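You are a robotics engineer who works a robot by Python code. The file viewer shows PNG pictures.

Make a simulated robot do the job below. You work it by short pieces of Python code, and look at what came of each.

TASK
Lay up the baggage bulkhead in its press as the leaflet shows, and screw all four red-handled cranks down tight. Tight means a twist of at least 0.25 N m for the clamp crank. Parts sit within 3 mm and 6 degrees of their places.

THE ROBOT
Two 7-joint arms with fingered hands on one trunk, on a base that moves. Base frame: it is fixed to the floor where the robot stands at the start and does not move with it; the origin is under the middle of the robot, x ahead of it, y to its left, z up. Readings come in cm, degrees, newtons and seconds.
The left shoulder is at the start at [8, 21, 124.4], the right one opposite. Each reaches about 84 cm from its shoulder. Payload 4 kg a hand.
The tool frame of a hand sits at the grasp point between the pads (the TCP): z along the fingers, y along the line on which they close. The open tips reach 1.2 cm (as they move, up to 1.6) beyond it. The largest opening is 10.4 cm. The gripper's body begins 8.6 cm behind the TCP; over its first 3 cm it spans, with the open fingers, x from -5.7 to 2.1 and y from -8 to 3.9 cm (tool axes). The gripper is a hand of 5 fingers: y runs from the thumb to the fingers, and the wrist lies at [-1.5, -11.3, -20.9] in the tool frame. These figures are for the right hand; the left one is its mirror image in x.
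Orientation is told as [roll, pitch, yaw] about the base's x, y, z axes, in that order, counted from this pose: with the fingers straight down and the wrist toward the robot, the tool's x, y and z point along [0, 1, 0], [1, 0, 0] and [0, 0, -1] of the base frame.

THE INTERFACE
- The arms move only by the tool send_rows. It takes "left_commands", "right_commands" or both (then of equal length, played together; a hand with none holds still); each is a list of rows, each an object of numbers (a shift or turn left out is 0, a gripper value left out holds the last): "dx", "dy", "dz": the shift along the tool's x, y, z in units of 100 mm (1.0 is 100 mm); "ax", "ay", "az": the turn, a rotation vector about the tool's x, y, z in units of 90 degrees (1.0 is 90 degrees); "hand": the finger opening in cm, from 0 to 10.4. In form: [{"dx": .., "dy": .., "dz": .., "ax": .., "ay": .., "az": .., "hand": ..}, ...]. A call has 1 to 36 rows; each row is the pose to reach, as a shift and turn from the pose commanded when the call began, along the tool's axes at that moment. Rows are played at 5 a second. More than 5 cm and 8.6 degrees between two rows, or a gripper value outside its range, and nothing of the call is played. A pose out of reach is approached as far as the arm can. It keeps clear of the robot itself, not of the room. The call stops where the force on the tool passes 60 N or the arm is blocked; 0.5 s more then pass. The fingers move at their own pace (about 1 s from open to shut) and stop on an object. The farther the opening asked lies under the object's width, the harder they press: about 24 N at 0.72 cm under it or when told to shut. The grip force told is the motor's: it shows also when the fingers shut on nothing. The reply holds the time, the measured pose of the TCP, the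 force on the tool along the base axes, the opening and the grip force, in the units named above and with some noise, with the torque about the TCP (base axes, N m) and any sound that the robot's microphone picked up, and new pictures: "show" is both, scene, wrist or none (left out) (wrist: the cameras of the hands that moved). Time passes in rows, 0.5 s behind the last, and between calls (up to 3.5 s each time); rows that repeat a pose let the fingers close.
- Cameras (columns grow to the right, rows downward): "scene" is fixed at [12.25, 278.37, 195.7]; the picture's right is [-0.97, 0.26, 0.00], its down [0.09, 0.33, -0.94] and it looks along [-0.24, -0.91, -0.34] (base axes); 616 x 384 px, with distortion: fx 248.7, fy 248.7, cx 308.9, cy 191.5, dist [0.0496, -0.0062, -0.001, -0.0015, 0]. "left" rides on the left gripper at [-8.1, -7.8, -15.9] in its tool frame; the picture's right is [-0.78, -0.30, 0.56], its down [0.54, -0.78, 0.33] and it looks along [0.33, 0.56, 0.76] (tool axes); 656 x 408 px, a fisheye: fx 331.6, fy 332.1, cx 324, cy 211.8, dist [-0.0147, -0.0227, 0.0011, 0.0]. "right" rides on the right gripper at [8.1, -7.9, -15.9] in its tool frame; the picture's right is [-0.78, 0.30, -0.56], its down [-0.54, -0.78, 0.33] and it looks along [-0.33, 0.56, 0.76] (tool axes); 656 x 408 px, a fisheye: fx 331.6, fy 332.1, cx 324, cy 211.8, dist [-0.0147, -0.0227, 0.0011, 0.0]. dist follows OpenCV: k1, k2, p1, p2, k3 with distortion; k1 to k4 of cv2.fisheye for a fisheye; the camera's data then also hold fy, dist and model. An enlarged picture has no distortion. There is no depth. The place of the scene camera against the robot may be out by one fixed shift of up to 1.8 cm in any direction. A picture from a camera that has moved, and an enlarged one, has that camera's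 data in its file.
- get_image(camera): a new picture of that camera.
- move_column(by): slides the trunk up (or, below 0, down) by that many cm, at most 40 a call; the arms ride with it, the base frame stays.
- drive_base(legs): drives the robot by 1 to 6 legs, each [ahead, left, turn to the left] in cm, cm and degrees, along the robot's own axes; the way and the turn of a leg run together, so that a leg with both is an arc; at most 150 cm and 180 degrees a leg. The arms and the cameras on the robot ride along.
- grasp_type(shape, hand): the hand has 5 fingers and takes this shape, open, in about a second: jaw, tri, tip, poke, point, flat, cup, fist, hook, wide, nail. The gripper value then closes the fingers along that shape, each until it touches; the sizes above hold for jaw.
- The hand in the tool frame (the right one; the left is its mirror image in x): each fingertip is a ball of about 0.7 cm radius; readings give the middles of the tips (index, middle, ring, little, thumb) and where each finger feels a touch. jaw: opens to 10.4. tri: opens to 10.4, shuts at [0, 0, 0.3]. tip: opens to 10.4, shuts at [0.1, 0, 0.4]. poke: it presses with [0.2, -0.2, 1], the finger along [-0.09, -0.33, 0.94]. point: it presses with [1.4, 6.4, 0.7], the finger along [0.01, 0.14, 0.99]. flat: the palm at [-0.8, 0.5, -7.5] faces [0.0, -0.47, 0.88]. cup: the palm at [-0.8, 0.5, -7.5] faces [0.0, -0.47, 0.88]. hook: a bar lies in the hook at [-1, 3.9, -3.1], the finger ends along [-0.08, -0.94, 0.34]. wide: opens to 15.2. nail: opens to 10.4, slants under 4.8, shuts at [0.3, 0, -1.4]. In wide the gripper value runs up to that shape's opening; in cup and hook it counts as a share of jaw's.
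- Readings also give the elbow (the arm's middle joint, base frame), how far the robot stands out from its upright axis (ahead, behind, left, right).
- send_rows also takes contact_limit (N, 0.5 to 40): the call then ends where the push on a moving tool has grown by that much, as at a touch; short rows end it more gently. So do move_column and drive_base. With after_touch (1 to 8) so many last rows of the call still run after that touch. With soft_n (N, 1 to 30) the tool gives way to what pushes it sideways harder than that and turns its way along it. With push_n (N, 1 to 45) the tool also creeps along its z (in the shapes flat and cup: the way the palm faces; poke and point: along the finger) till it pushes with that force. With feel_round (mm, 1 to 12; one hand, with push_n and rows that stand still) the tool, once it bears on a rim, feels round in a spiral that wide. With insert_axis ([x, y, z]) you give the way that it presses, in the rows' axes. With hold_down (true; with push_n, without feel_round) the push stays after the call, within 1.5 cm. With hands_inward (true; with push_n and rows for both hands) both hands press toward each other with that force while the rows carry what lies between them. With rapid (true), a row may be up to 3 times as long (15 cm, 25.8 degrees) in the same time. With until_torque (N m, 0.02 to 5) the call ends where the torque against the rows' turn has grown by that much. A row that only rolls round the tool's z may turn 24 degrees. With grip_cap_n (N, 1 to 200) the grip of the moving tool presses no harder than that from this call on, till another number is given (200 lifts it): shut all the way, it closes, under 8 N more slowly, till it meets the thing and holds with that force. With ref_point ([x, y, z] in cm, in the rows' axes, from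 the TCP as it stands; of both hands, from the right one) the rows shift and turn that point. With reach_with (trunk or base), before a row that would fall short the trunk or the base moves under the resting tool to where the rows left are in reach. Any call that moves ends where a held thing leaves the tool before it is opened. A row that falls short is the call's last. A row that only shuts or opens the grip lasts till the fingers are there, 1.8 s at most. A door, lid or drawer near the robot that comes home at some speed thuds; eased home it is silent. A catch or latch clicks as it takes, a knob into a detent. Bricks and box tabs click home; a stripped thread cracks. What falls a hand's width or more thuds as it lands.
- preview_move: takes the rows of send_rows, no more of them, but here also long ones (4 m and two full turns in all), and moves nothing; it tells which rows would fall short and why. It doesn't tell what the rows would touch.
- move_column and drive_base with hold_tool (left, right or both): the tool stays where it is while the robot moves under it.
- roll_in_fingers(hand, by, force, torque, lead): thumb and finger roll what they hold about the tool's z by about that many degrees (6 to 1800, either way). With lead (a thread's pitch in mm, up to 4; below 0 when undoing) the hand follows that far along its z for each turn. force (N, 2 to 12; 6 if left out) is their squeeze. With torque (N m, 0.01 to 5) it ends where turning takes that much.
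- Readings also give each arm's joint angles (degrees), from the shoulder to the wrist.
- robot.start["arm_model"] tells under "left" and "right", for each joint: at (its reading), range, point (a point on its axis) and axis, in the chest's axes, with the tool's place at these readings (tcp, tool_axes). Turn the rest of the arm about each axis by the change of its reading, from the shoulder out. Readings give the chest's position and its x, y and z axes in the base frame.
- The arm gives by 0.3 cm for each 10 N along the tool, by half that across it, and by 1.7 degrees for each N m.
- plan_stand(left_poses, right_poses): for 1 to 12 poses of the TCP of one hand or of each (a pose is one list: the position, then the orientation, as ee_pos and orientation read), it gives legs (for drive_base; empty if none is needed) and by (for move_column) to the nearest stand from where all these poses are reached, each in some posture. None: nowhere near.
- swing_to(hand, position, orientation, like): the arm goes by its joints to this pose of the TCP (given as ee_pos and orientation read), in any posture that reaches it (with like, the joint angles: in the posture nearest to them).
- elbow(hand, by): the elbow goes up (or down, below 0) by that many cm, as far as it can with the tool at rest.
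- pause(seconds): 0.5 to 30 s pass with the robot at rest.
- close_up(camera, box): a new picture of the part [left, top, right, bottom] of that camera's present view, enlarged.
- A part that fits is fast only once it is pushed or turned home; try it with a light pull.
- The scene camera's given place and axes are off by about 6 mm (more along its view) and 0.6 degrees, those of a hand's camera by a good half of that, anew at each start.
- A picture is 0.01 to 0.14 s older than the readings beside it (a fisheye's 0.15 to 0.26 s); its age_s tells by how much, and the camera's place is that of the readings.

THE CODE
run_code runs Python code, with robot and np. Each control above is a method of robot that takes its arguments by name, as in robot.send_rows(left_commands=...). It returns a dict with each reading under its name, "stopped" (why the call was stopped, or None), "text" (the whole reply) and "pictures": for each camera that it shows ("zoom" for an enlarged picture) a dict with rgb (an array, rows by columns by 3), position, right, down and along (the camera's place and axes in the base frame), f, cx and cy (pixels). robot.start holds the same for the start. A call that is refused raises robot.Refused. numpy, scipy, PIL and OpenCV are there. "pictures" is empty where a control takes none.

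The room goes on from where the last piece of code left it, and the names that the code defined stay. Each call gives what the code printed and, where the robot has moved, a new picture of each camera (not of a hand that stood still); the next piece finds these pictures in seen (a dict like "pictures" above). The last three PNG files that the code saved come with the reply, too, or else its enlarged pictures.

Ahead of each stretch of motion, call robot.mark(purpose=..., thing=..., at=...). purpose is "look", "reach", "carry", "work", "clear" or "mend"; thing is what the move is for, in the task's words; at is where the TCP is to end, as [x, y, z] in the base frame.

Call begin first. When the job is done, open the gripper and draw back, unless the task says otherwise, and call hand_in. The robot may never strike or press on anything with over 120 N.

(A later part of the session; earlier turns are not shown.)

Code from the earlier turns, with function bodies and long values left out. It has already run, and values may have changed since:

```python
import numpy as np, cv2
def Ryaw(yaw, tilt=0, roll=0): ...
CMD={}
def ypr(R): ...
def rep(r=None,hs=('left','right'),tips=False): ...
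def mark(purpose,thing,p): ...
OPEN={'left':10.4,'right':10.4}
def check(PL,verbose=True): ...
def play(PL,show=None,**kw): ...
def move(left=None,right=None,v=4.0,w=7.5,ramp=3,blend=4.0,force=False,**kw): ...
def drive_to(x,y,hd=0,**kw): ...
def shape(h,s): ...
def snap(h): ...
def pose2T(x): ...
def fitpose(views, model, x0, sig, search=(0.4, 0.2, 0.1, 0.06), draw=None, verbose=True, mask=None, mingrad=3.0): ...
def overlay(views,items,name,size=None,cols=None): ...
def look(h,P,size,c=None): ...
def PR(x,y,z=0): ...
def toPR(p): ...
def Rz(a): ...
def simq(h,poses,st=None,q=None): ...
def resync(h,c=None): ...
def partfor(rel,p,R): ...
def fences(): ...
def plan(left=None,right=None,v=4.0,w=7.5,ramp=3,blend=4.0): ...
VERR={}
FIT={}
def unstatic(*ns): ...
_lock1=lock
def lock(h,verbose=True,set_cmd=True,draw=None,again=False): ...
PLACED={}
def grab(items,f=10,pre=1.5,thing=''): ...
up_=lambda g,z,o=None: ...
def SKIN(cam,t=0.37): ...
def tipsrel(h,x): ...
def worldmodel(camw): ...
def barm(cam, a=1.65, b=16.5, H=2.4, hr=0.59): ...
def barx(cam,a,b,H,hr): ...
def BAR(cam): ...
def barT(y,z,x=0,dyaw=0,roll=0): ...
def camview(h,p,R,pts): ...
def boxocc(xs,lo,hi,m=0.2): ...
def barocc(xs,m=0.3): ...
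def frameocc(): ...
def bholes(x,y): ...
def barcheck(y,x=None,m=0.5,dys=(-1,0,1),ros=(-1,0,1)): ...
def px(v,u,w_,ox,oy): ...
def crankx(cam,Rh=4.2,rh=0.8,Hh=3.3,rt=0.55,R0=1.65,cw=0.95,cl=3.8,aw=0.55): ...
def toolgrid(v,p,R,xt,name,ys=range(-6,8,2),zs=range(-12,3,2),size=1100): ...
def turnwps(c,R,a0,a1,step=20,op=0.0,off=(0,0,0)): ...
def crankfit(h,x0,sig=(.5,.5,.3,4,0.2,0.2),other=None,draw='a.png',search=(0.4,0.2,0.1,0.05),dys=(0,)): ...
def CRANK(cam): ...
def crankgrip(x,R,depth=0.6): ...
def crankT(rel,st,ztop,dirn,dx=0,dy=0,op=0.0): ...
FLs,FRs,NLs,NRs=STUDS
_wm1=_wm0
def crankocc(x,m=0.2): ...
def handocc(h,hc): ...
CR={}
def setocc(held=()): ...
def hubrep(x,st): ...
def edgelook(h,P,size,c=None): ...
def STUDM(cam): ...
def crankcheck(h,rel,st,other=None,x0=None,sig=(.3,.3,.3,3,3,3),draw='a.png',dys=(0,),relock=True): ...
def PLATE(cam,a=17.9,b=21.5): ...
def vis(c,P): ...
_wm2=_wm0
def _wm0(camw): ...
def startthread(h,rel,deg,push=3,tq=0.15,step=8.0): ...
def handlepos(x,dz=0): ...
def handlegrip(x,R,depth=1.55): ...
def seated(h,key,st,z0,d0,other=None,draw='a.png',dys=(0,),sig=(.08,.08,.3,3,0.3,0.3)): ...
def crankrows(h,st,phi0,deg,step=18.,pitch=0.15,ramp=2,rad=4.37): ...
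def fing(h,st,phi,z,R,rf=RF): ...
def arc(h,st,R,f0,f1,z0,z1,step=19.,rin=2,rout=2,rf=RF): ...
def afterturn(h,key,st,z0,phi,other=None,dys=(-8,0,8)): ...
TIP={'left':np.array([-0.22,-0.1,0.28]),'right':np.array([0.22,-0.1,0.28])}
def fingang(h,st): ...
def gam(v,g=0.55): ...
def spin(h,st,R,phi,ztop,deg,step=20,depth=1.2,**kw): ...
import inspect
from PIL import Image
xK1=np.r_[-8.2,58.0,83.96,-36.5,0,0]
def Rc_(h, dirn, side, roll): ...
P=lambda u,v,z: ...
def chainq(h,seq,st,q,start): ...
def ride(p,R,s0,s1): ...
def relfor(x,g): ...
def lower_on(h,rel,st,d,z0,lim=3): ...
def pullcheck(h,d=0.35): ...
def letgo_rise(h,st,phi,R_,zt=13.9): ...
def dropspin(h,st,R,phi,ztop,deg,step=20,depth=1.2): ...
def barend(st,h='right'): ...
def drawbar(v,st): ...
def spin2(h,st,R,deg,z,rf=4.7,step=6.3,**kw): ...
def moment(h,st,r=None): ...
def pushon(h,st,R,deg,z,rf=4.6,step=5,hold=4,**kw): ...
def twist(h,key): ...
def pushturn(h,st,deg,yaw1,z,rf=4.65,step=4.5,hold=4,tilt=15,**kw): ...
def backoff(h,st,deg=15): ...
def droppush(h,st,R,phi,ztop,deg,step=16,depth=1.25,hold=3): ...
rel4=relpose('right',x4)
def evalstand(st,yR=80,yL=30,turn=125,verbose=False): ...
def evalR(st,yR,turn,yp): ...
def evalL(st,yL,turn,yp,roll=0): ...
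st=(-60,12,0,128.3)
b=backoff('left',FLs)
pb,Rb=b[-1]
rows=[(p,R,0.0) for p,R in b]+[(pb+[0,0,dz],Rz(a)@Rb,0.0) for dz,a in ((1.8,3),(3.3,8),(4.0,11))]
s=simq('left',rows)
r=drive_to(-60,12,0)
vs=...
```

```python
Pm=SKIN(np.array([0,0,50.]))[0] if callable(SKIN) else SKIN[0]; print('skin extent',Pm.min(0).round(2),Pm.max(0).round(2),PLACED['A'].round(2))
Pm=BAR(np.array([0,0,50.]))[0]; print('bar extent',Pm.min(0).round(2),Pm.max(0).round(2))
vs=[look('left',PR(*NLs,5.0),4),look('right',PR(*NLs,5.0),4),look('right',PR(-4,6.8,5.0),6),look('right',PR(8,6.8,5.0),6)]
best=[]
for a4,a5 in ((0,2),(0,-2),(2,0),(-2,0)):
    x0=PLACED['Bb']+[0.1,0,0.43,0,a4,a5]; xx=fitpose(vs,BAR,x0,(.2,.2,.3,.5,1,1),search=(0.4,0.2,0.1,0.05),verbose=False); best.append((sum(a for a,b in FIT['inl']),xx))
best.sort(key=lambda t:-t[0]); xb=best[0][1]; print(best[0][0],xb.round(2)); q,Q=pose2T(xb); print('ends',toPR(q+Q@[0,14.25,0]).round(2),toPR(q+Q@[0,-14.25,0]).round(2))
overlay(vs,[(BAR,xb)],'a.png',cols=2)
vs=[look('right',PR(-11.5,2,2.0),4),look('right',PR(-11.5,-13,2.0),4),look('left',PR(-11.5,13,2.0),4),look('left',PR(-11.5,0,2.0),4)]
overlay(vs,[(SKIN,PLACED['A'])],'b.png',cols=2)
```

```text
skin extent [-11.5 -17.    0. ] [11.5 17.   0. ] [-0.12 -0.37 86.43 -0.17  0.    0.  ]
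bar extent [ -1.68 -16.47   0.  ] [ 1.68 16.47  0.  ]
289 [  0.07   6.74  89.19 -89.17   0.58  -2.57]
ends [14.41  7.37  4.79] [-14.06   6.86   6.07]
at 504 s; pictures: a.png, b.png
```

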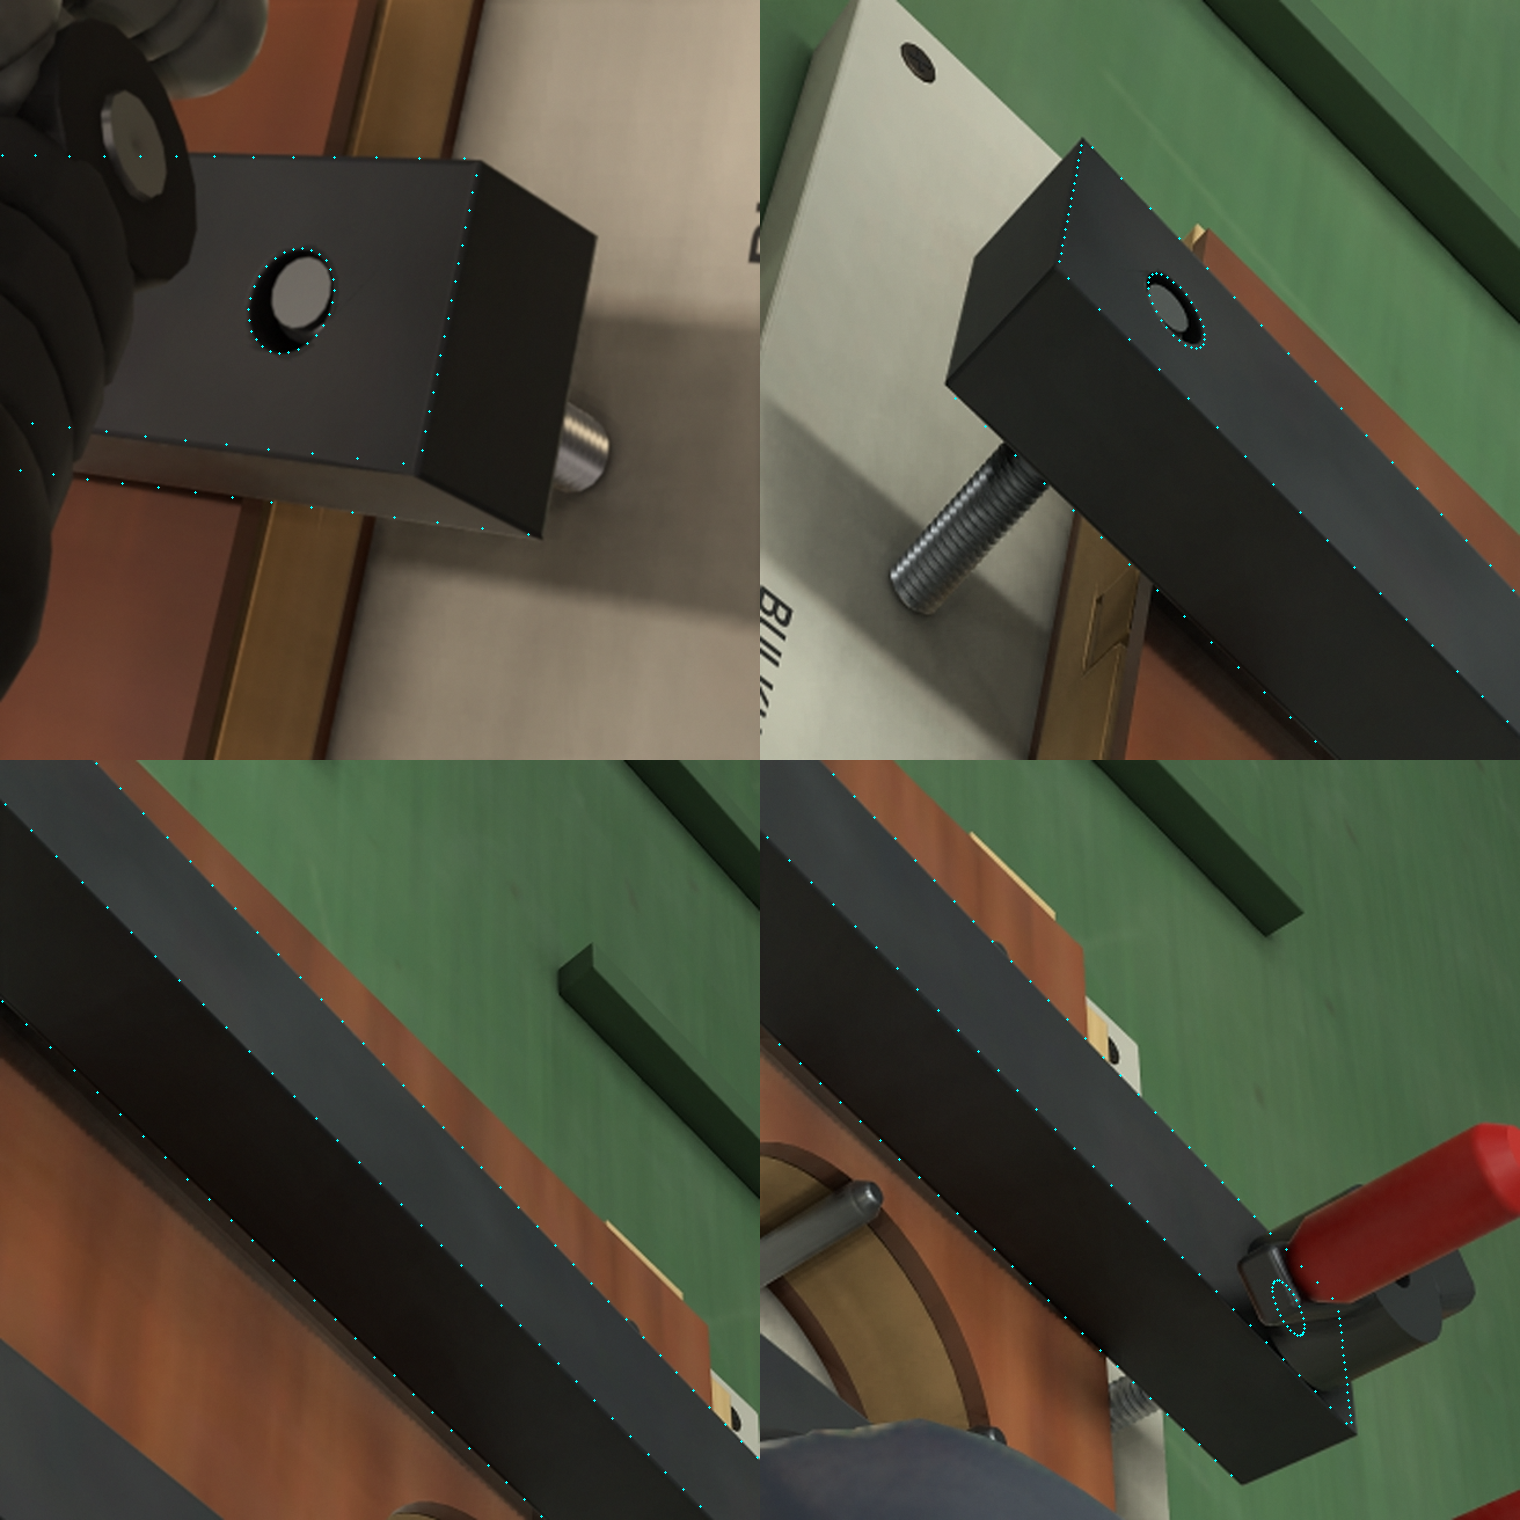

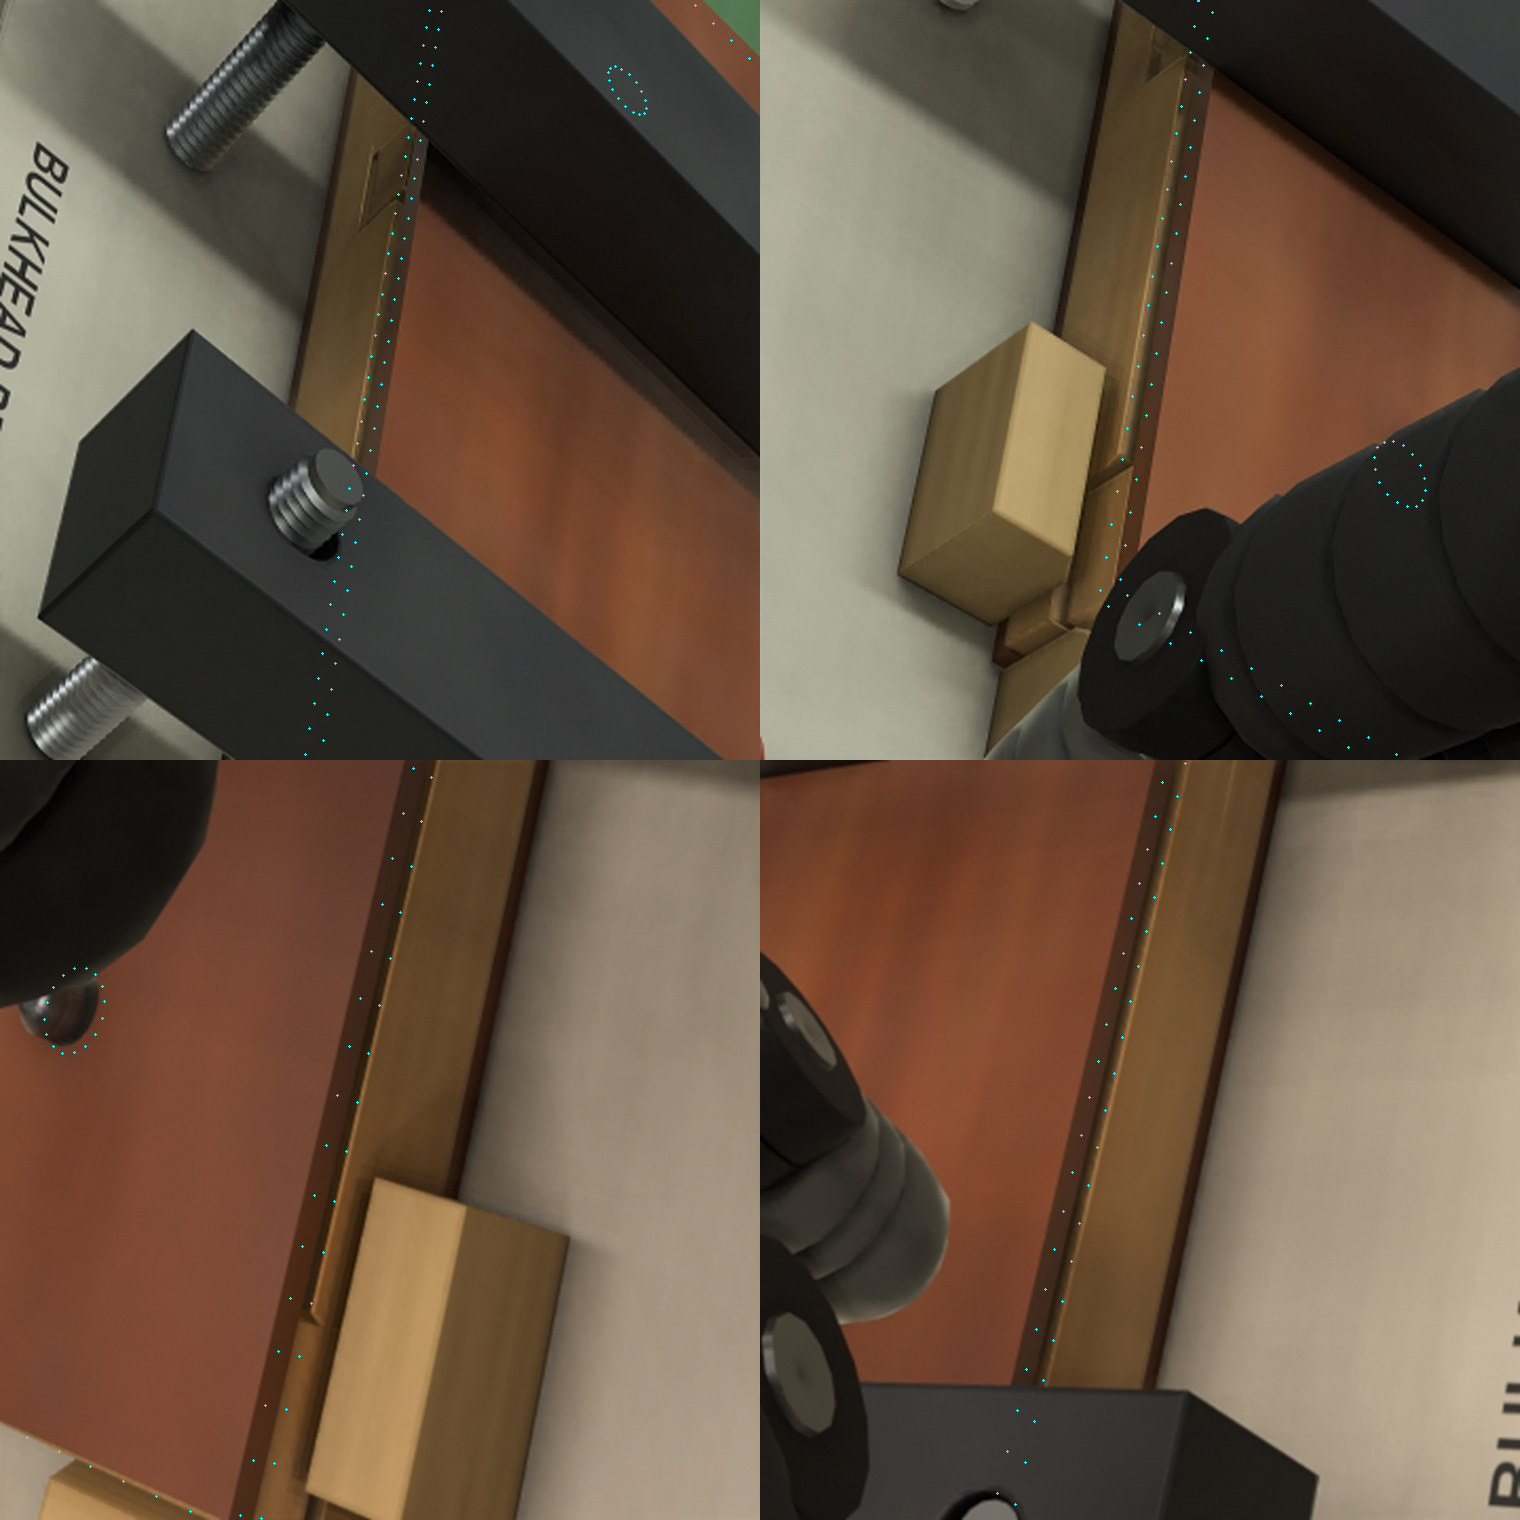

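```python
PLACED['Bb0']=PLACED['Bb'].copy()
Rp=Ryaw(-52,15,0)
def tipat(x,y,z,R): return (PR(x,y,z)-R@TIP['left'],R,0.0)
PL=plan(left=[tipat(-11.9,6.85,9.5,Rp),tipat(-11.7,6.85,7.2,Rp)],blend=2)
rows=PL['left']+[tipat(-11.7,6.85,z,Rp) for z in (6.85,6.55,6.3,6.05,6.05,6.05,6.05)]
s=simq('left',rows); print(len(rows),s[:,3].min().round()); assert check({'left':rows})
mark('mend','bar',rows[-1][0]); r=play({'left':rows}); rep(r,('left',),True)
VERR.pop('right',None); lock('right',again=True)
vs=[look('right',PR(*NLs,5.0),4),look('right',PR(-11.5,2,2.0),4)]
overlay(vs,[(BAR,PLACED['Bb0']),(SKIN,PLACED['A'])],'a.png',cols=2)
```

```text
14 39.0
  > left_mean force: [0.59, 0.91, 7.93]
  > left_touch: [[-0.5, 0.23, 1.12], -, -, -, -]
  > right_mean force: [-0.2, 0.17, -1.42]
  > right_touch: [[0.63, 1.41, 0.35], [-0.63, 1.35, 0.21], -, -, [0.09, -1.86, 0.29]]
  > left joints allow a turn about the tool's z of: [10.0, -190.0]
t 507.4 stand [-60.19  12.49   0.   128.06]
left p [-11.55   6.78  90.37] ypr [-52.1  15.4  -0.2] | meas-cmd [0.06 0.15 0.27] [-0.4 -0.1 -0.2]
    F [-0.3  0.1  8.2] T [-0.07  0.01  0.  ] open 0.0 grip 0.1 poke elbow [-34.  48. 110.] q [ 33.  51. -98.  90.  37. -33.  18.]
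    tips [[-0.3, 0.0, 0.28], [0.88, -0.24, -4.67], [2.54, -0.73, -5.57], [3.69, -0.77, -6.15], [-0.67, -0.3, -4.15]]
lock right [(52, 122), (31, 47), (13, 26), (12, 20)] err [-0.13  0.13 -0.01  0.   -0.04  0.09]
   actual-cmd [-0.21 -0.12  0.47] [-0.4   0.18 -0.14]
at 507 s; pictures: scene, left, a.png
```

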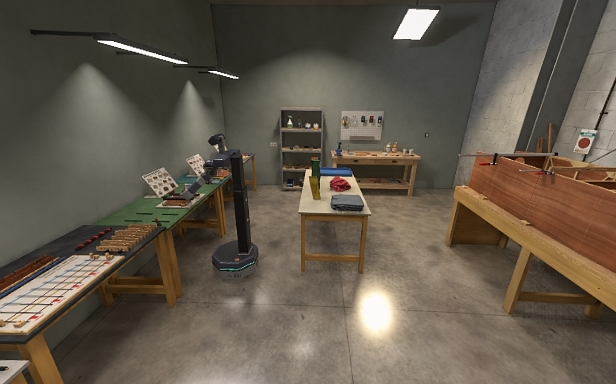

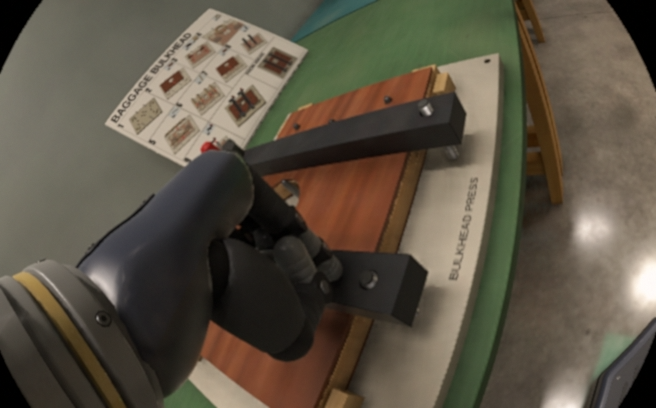

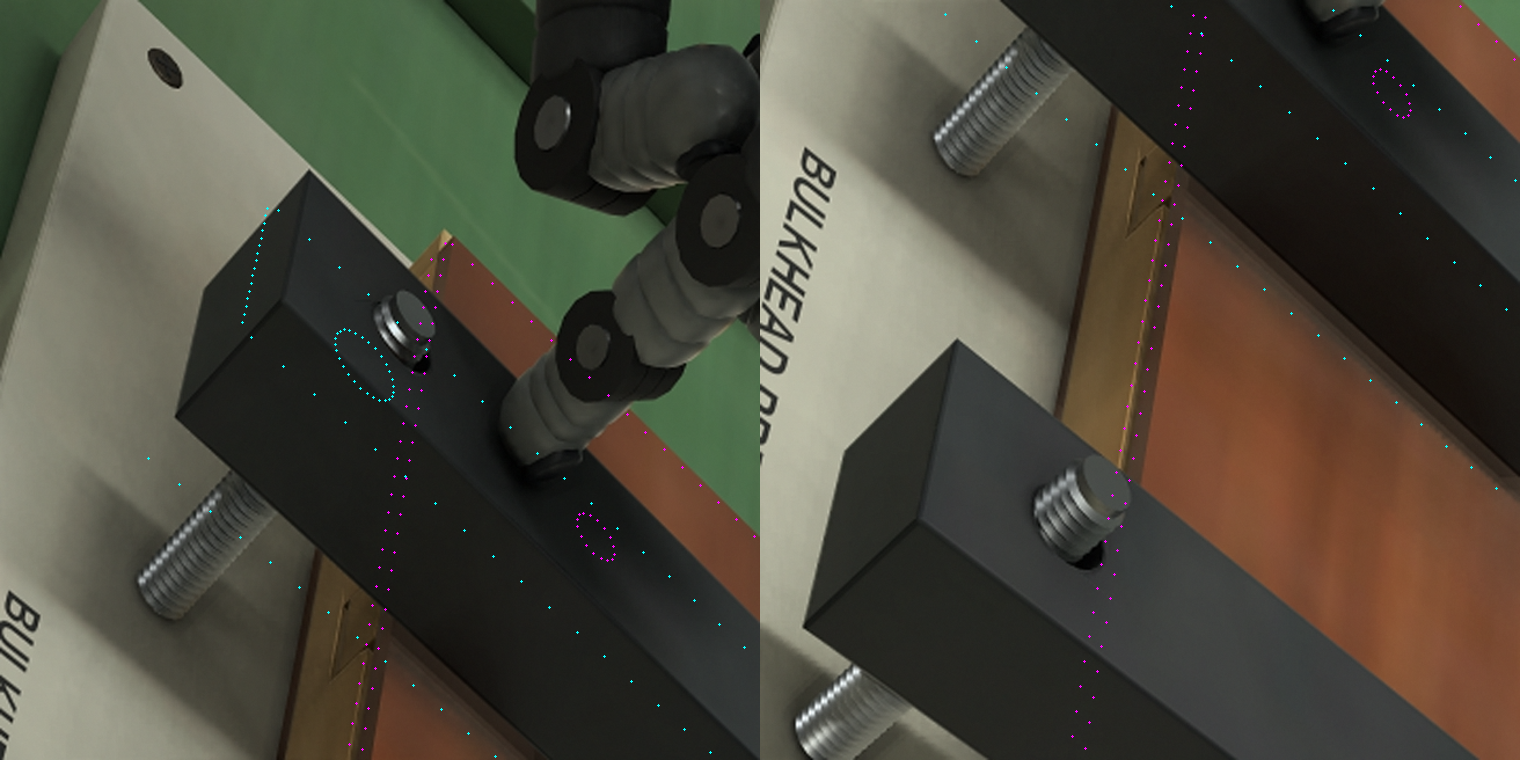

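```python
c=snap('right'); vs=[look('right',PR(*FLs,7.0),5,c),look('right',PR(*FRs,7.0),5,c)]
res={}
for k,st_,v in (('FL',FLs,vs[0]),('FR',FRs,vs[1])):
    print(k,vis if False else '')
    for z0 in (6.7,6.9,7.1):
        xx=fitpose([v],CRANK,np.r_[PR(*st_,z0),CR[k][3],0,0],(.1,.01,.3,2,.3,.3),search=(0.3,0.15,0.08,0.05),verbose=False); print('  ',toPR(xx[:3]).round(2),xx[3:].round(1),FIT['inl']); res[k]=xx
overlay(vs,[(CRANK,res['FL']),(CRANK,res['FR'])],'a.png',cols=2)
lock('right',again=True,draw='b.png')
```

```text
FL 
   [14.28  6.8   6.86] [-143.6    2.8   -3.6] [(37, 152)]
   [14.28  6.8   7.01] [-141.7    0.2    0.3] [(86, 152)]
   [14.28  6.8   7.01] [-141.7    0.2    0.2] [(85, 152)]
FR 
   [14.31 -6.8   6.43] [131.    0.3  -2.6] [(24, 152)]
   [14.28 -6.79  7.03] [137.1   0.6  -0.7] [(44, 146)]
   [14.24 -6.79  7.1 ] [139.8   0.7  -0.4] [(48, 145)]
lock right [(52, 122), (30, 47), (13, 26), (12, 20)] err [-0.13  0.13 -0.01  0.   -0.05  0.08]
   actual-cmd [-0. -0.  0.] [-0. -0. -0.]
at 507 s; pictures: a.png, b.png
```

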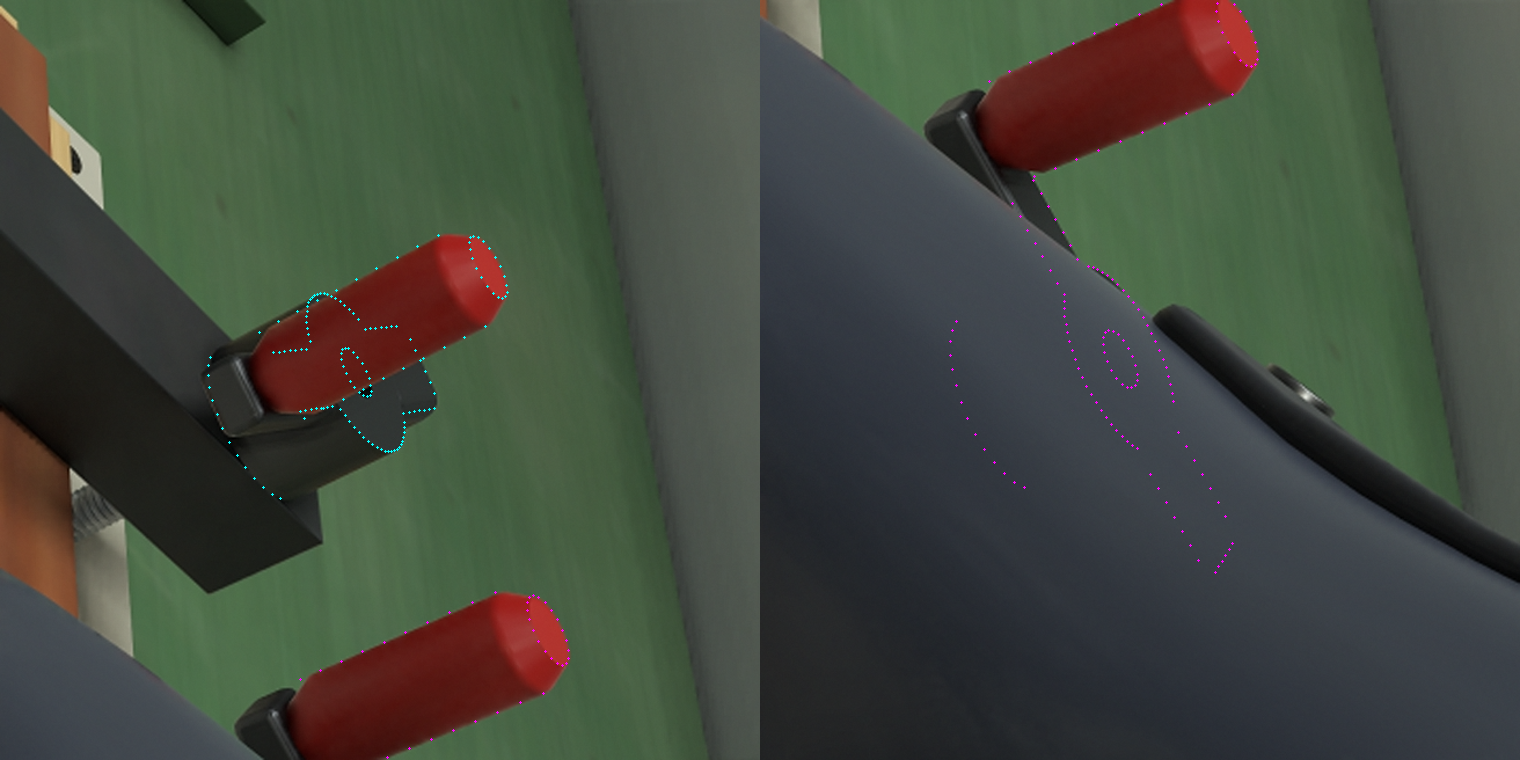

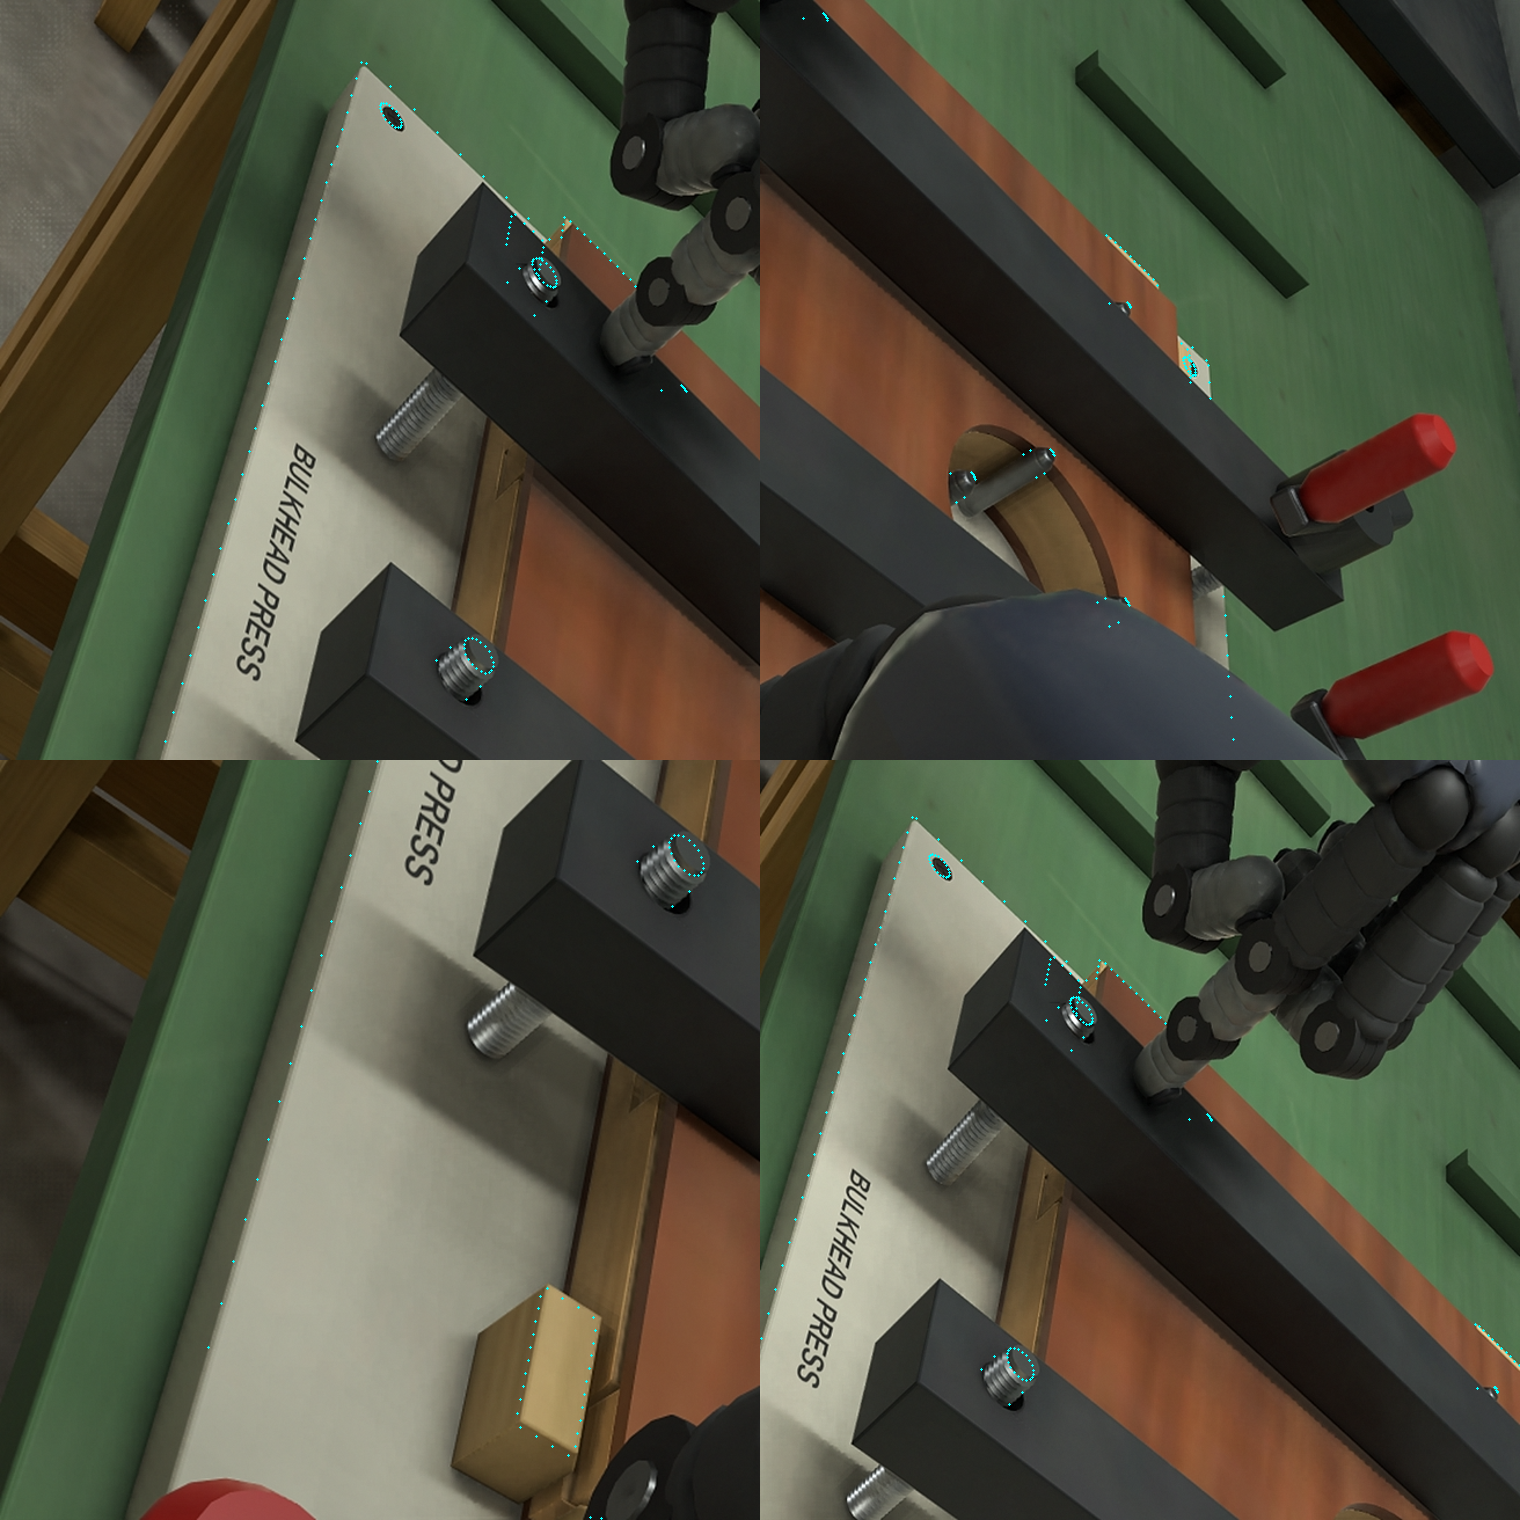

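```python
pL,RL=CMD['left']; g1=crankgrip(xK1,Ryaw(53.5,0,-5))
wl=[(pL+[0,0.3,4.5],RL,0.0),(np.array([-11,22,96.]),Ryaw(-25,8,0),0.0)]
mark('reach','crank',wl[-1][0]); r=move(left=wl,blend=2.5)
shape('left','tri'); OPEN['left']=10.4
wl=[(np.array([-9,46,94.]),Ryaw(30,0,-3),4.2),up_(g1,6.2,4.2)]
PL=plan(left=wl); s=simq('left',PL['left']); print(len(s),s[:,3].min().round(),s[:,4].max().round(2),s[-1].round()); assert check(PL)
mark('reach','crank',wl[-1][0]); r=play(PL); rep(r,('left',))
VERR.pop('left',None); resync('left')
x1=crankfit('left',xK1,sig=(1.5,1.5,.3,6,0.5,0.5),search=(1.0,0.5,0.25,0.1,0.05),draw='a.png')
VERR.pop('right',None); lock('right',again=True)
vs=[look('right',PR(*NLs,5.0),4),look('right',PR(-11.5,2,2.0),4)]
overlay(vs,[(BAR,PLACED['Bb0'])],'b.png',cols=2)
```

```text
> right_touch: [[0.75, 1.34, 0.4], [-0.7, 1.33, 0.42], -, -, [0.04, -1.84, 0.3]]
  > left joints allow a turn about the tool's z of: [200.0, -80.0]
t 509.8 stand [-60.19  12.49   0.   128.08]
left p [-10.99  22.3   95.92] ypr [-25.3   8.2   0.2] | meas-cmd [ 0.01  0.3  -0.08] [ 0.1 -0.3 -0.3]
    F [-0.8  0.4  0.5] T [ 0.    0.02 -0.01] open 0.0 grip 0.0 poke elbow [-40.  55. 110.] q [ 56.  53. -96. 109.  30. -57.  33.]
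  > right_touch: [[0.6, 1.29, 0.32], [-0.69, 1.35, 0.32], -, -, [0.11, -1.76, 0.34]]
t 510.7 stand [-60.19  12.49   0.   128.08]
left p [-10.98  22.29  95.92] ypr [-25.3   8.2   0.2] | meas-cmd [ 0.02  0.29 -0.08] [ 0.1 -0.3 -0.3]
    F [-0.1 -0.  -0.4] T [0.02 0.01 0.02] open 9.43 grip 0.0 tri elbow [-40.  55. 110.] q [ 56.  53. -96. 109.  30. -57.  33.]
    tips [[-0.75, 5.45, 0.41], [0.9, 5.18, 0.38], [2.54, -0.73, -5.57], [3.69, -0.77, -6.15], [0.01, -5.56, 0.28]]
15 34.0 0.0 [-47.  55. 108.  35.   0.  72.  48. -80.  82.  17. -71.  65.]
  > right_touch: [[0.76, 1.31, 0.36], [-0.68, 1.33, 0.27], -, -, [0.13, -1.9, 0.31]]
  > left joints allow a turn about the tool's z of: [140.0, -110.0]
t 515.3 stand [-60.19  12.49   0.   128.19]
left p [-8.1  58.11 89.54] ypr [53.2 -0.1 -5.2] | meas-cmd [ 0.1   0.06 -0.35] [-0.2 -0.1 -0.3]
    F [ 0.5 -0.4  0.4] T [-0.01 -0.    0.  ] open 4.16 grip 0.0 tri elbow [-47.  55. 108.] q [ 73.  48. -79.  82.  17. -69.  64.]
left cam-cmd [ 0.1  -0.07 -0.29] [-0.24 -0.02 -0.25] cam-meas [ 0.   -0.13  0.06]
crank [ -8.22  57.8   83.92 -36.29   0.25   0.15] [(93, 113), (69, 79)]
lock right [(55, 122), (35, 47), (14, 26), (3, 20)] err [-0.12  0.11 -0.02  0.02 -0.04  0.07]
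   actual-cmd [0.   0.02 0.03] [-0.03  0.05  0.  ]
at 515 s; pictures: scene, left, a.png, b.png
```

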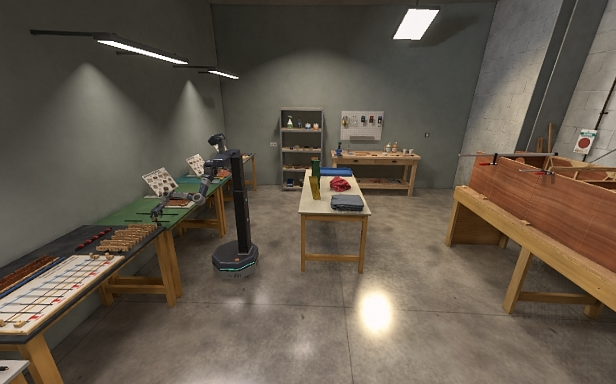

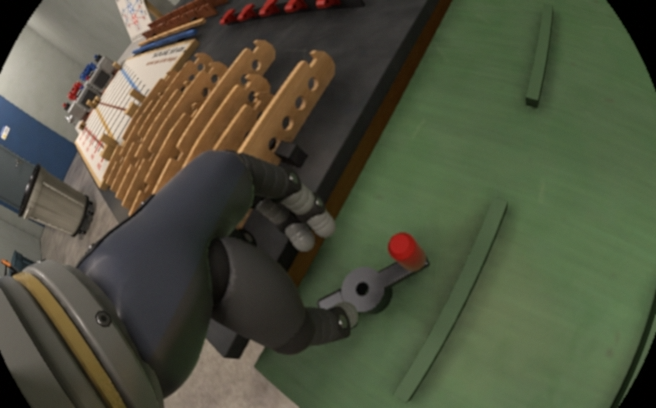

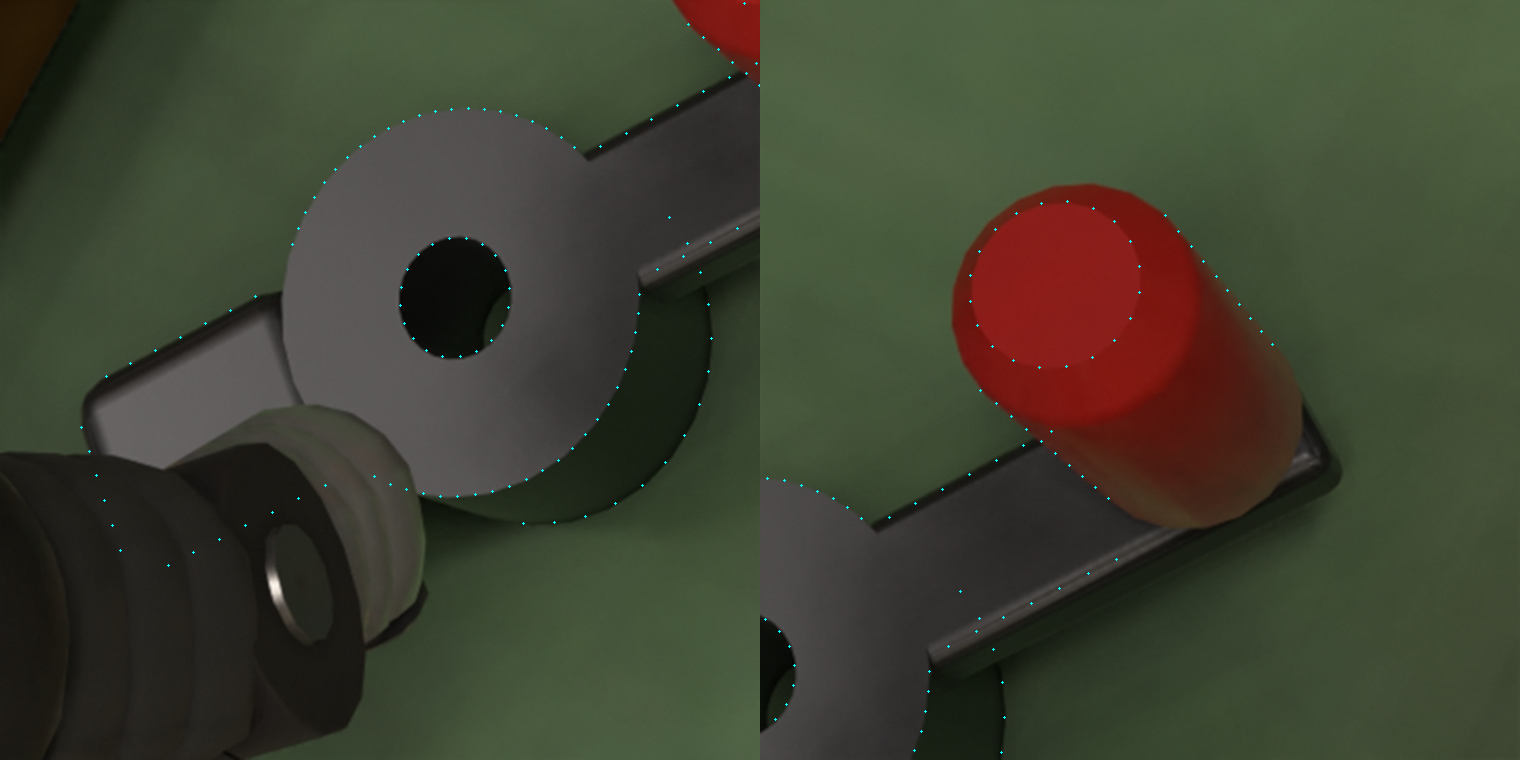

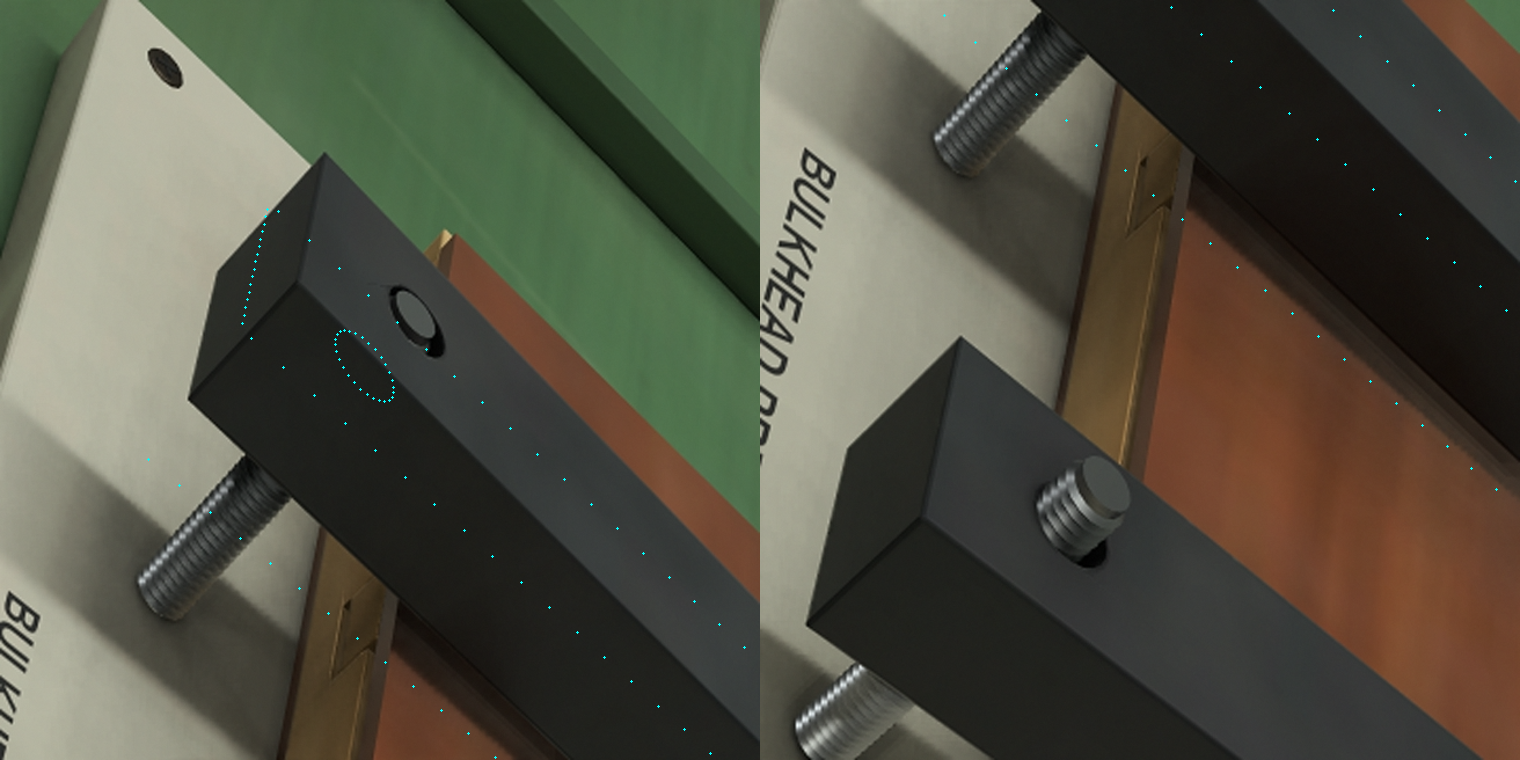

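```python
xK1=np.r_[x1[:2],83.94,x1[3],0,0]
g1=crankgrip(xK1,Ryaw(x1[3]+90,0,-5))
unstatic('K1')
r=grab({'left':g1},f=20,thing='crank')
VERR.pop('left',None); resync('left')
x1=crankfit('left',xK1,sig=(.3,.3,.2,4,2,2),draw='a.png',search=(0.4,0.2,0.1,0.05)); print(tipsrel('left',x1))
```

```text
> right_touch: [[0.57, 1.26, 0.38], [-0.71, 1.28, 0.31], -, -, [0.06, -1.79, 0.3]]
  > left joints allow a turn about the tool's z of: [50.0, -100.0]
t 518.2 stand [-60.19  12.49   0.   128.03]
left p [-8.26 57.98 83.69] ypr [53.7 -0.2 -5.1] | meas-cmd [-0.05  0.13  0.02] [-0.2  0.  -0. ]
    F [ 0.2 -0.4  0. ] T [0.03 0.04 0.  ] open 4.16 grip 0.1 tri elbow [-48.  53. 106.] q [ 72.  43. -82.  75.  12. -62.  67.]
  > left_mean force: [0.45, -0.09, 0.04]
  > left_touch: [[-0.72, 1.49, 0.4], [0.85, 1.58, 0.44], -, -, [0.17, -1.48, 0.32]]
  > right_mean force: [0.14, -0.11, -1.49]
  > right_touch: [[0.7, 1.3, 0.41], [-0.71, 1.31, 0.3], -, -, [0.06, -1.81, 0.36]]
  > left joints allow a turn about the tool's z of: [50.0, -100.0]
t 519.7 stand [-60.19  12.49   0.   128.03]
left p [-8.26 57.99 83.7 ] ypr [53.7 -0.1 -5.1] | meas-cmd [-0.04  0.14  0.03] [-0.1 -0.  -0. ]
    F [ 0.5  0.3 -0.1] T [ 0.04 -0.03 -0.01] open 2.4 grip 20.3 tri elbow [-48.  53. 106.] q [ 72.  43. -82.  75.  12. -62.  67.]
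    tips [[-0.95, 1.88, 0.42], [0.94, 2.13, 0.42], [2.52, -0.74, -5.99], [3.56, -0.71, -6.62], [-0.07, -1.89, 0.34]]
left cam-cmd [ 0.06 -0.    0.03] [-0.13 -0.05  0.06] cam-meas [ 0.1  -0.14 -0.  ]
crank [ -8.15  58.    83.95 -39.53   0.43  -0.35] [(79, 115), (74, 81)]
[[ 0.96  1.81 -0.57]
 [-0.93  1.96 -0.75]
 [ 0.3  -2.   -0.59]]
at 520 s; pictures: scene, left, a.png
```

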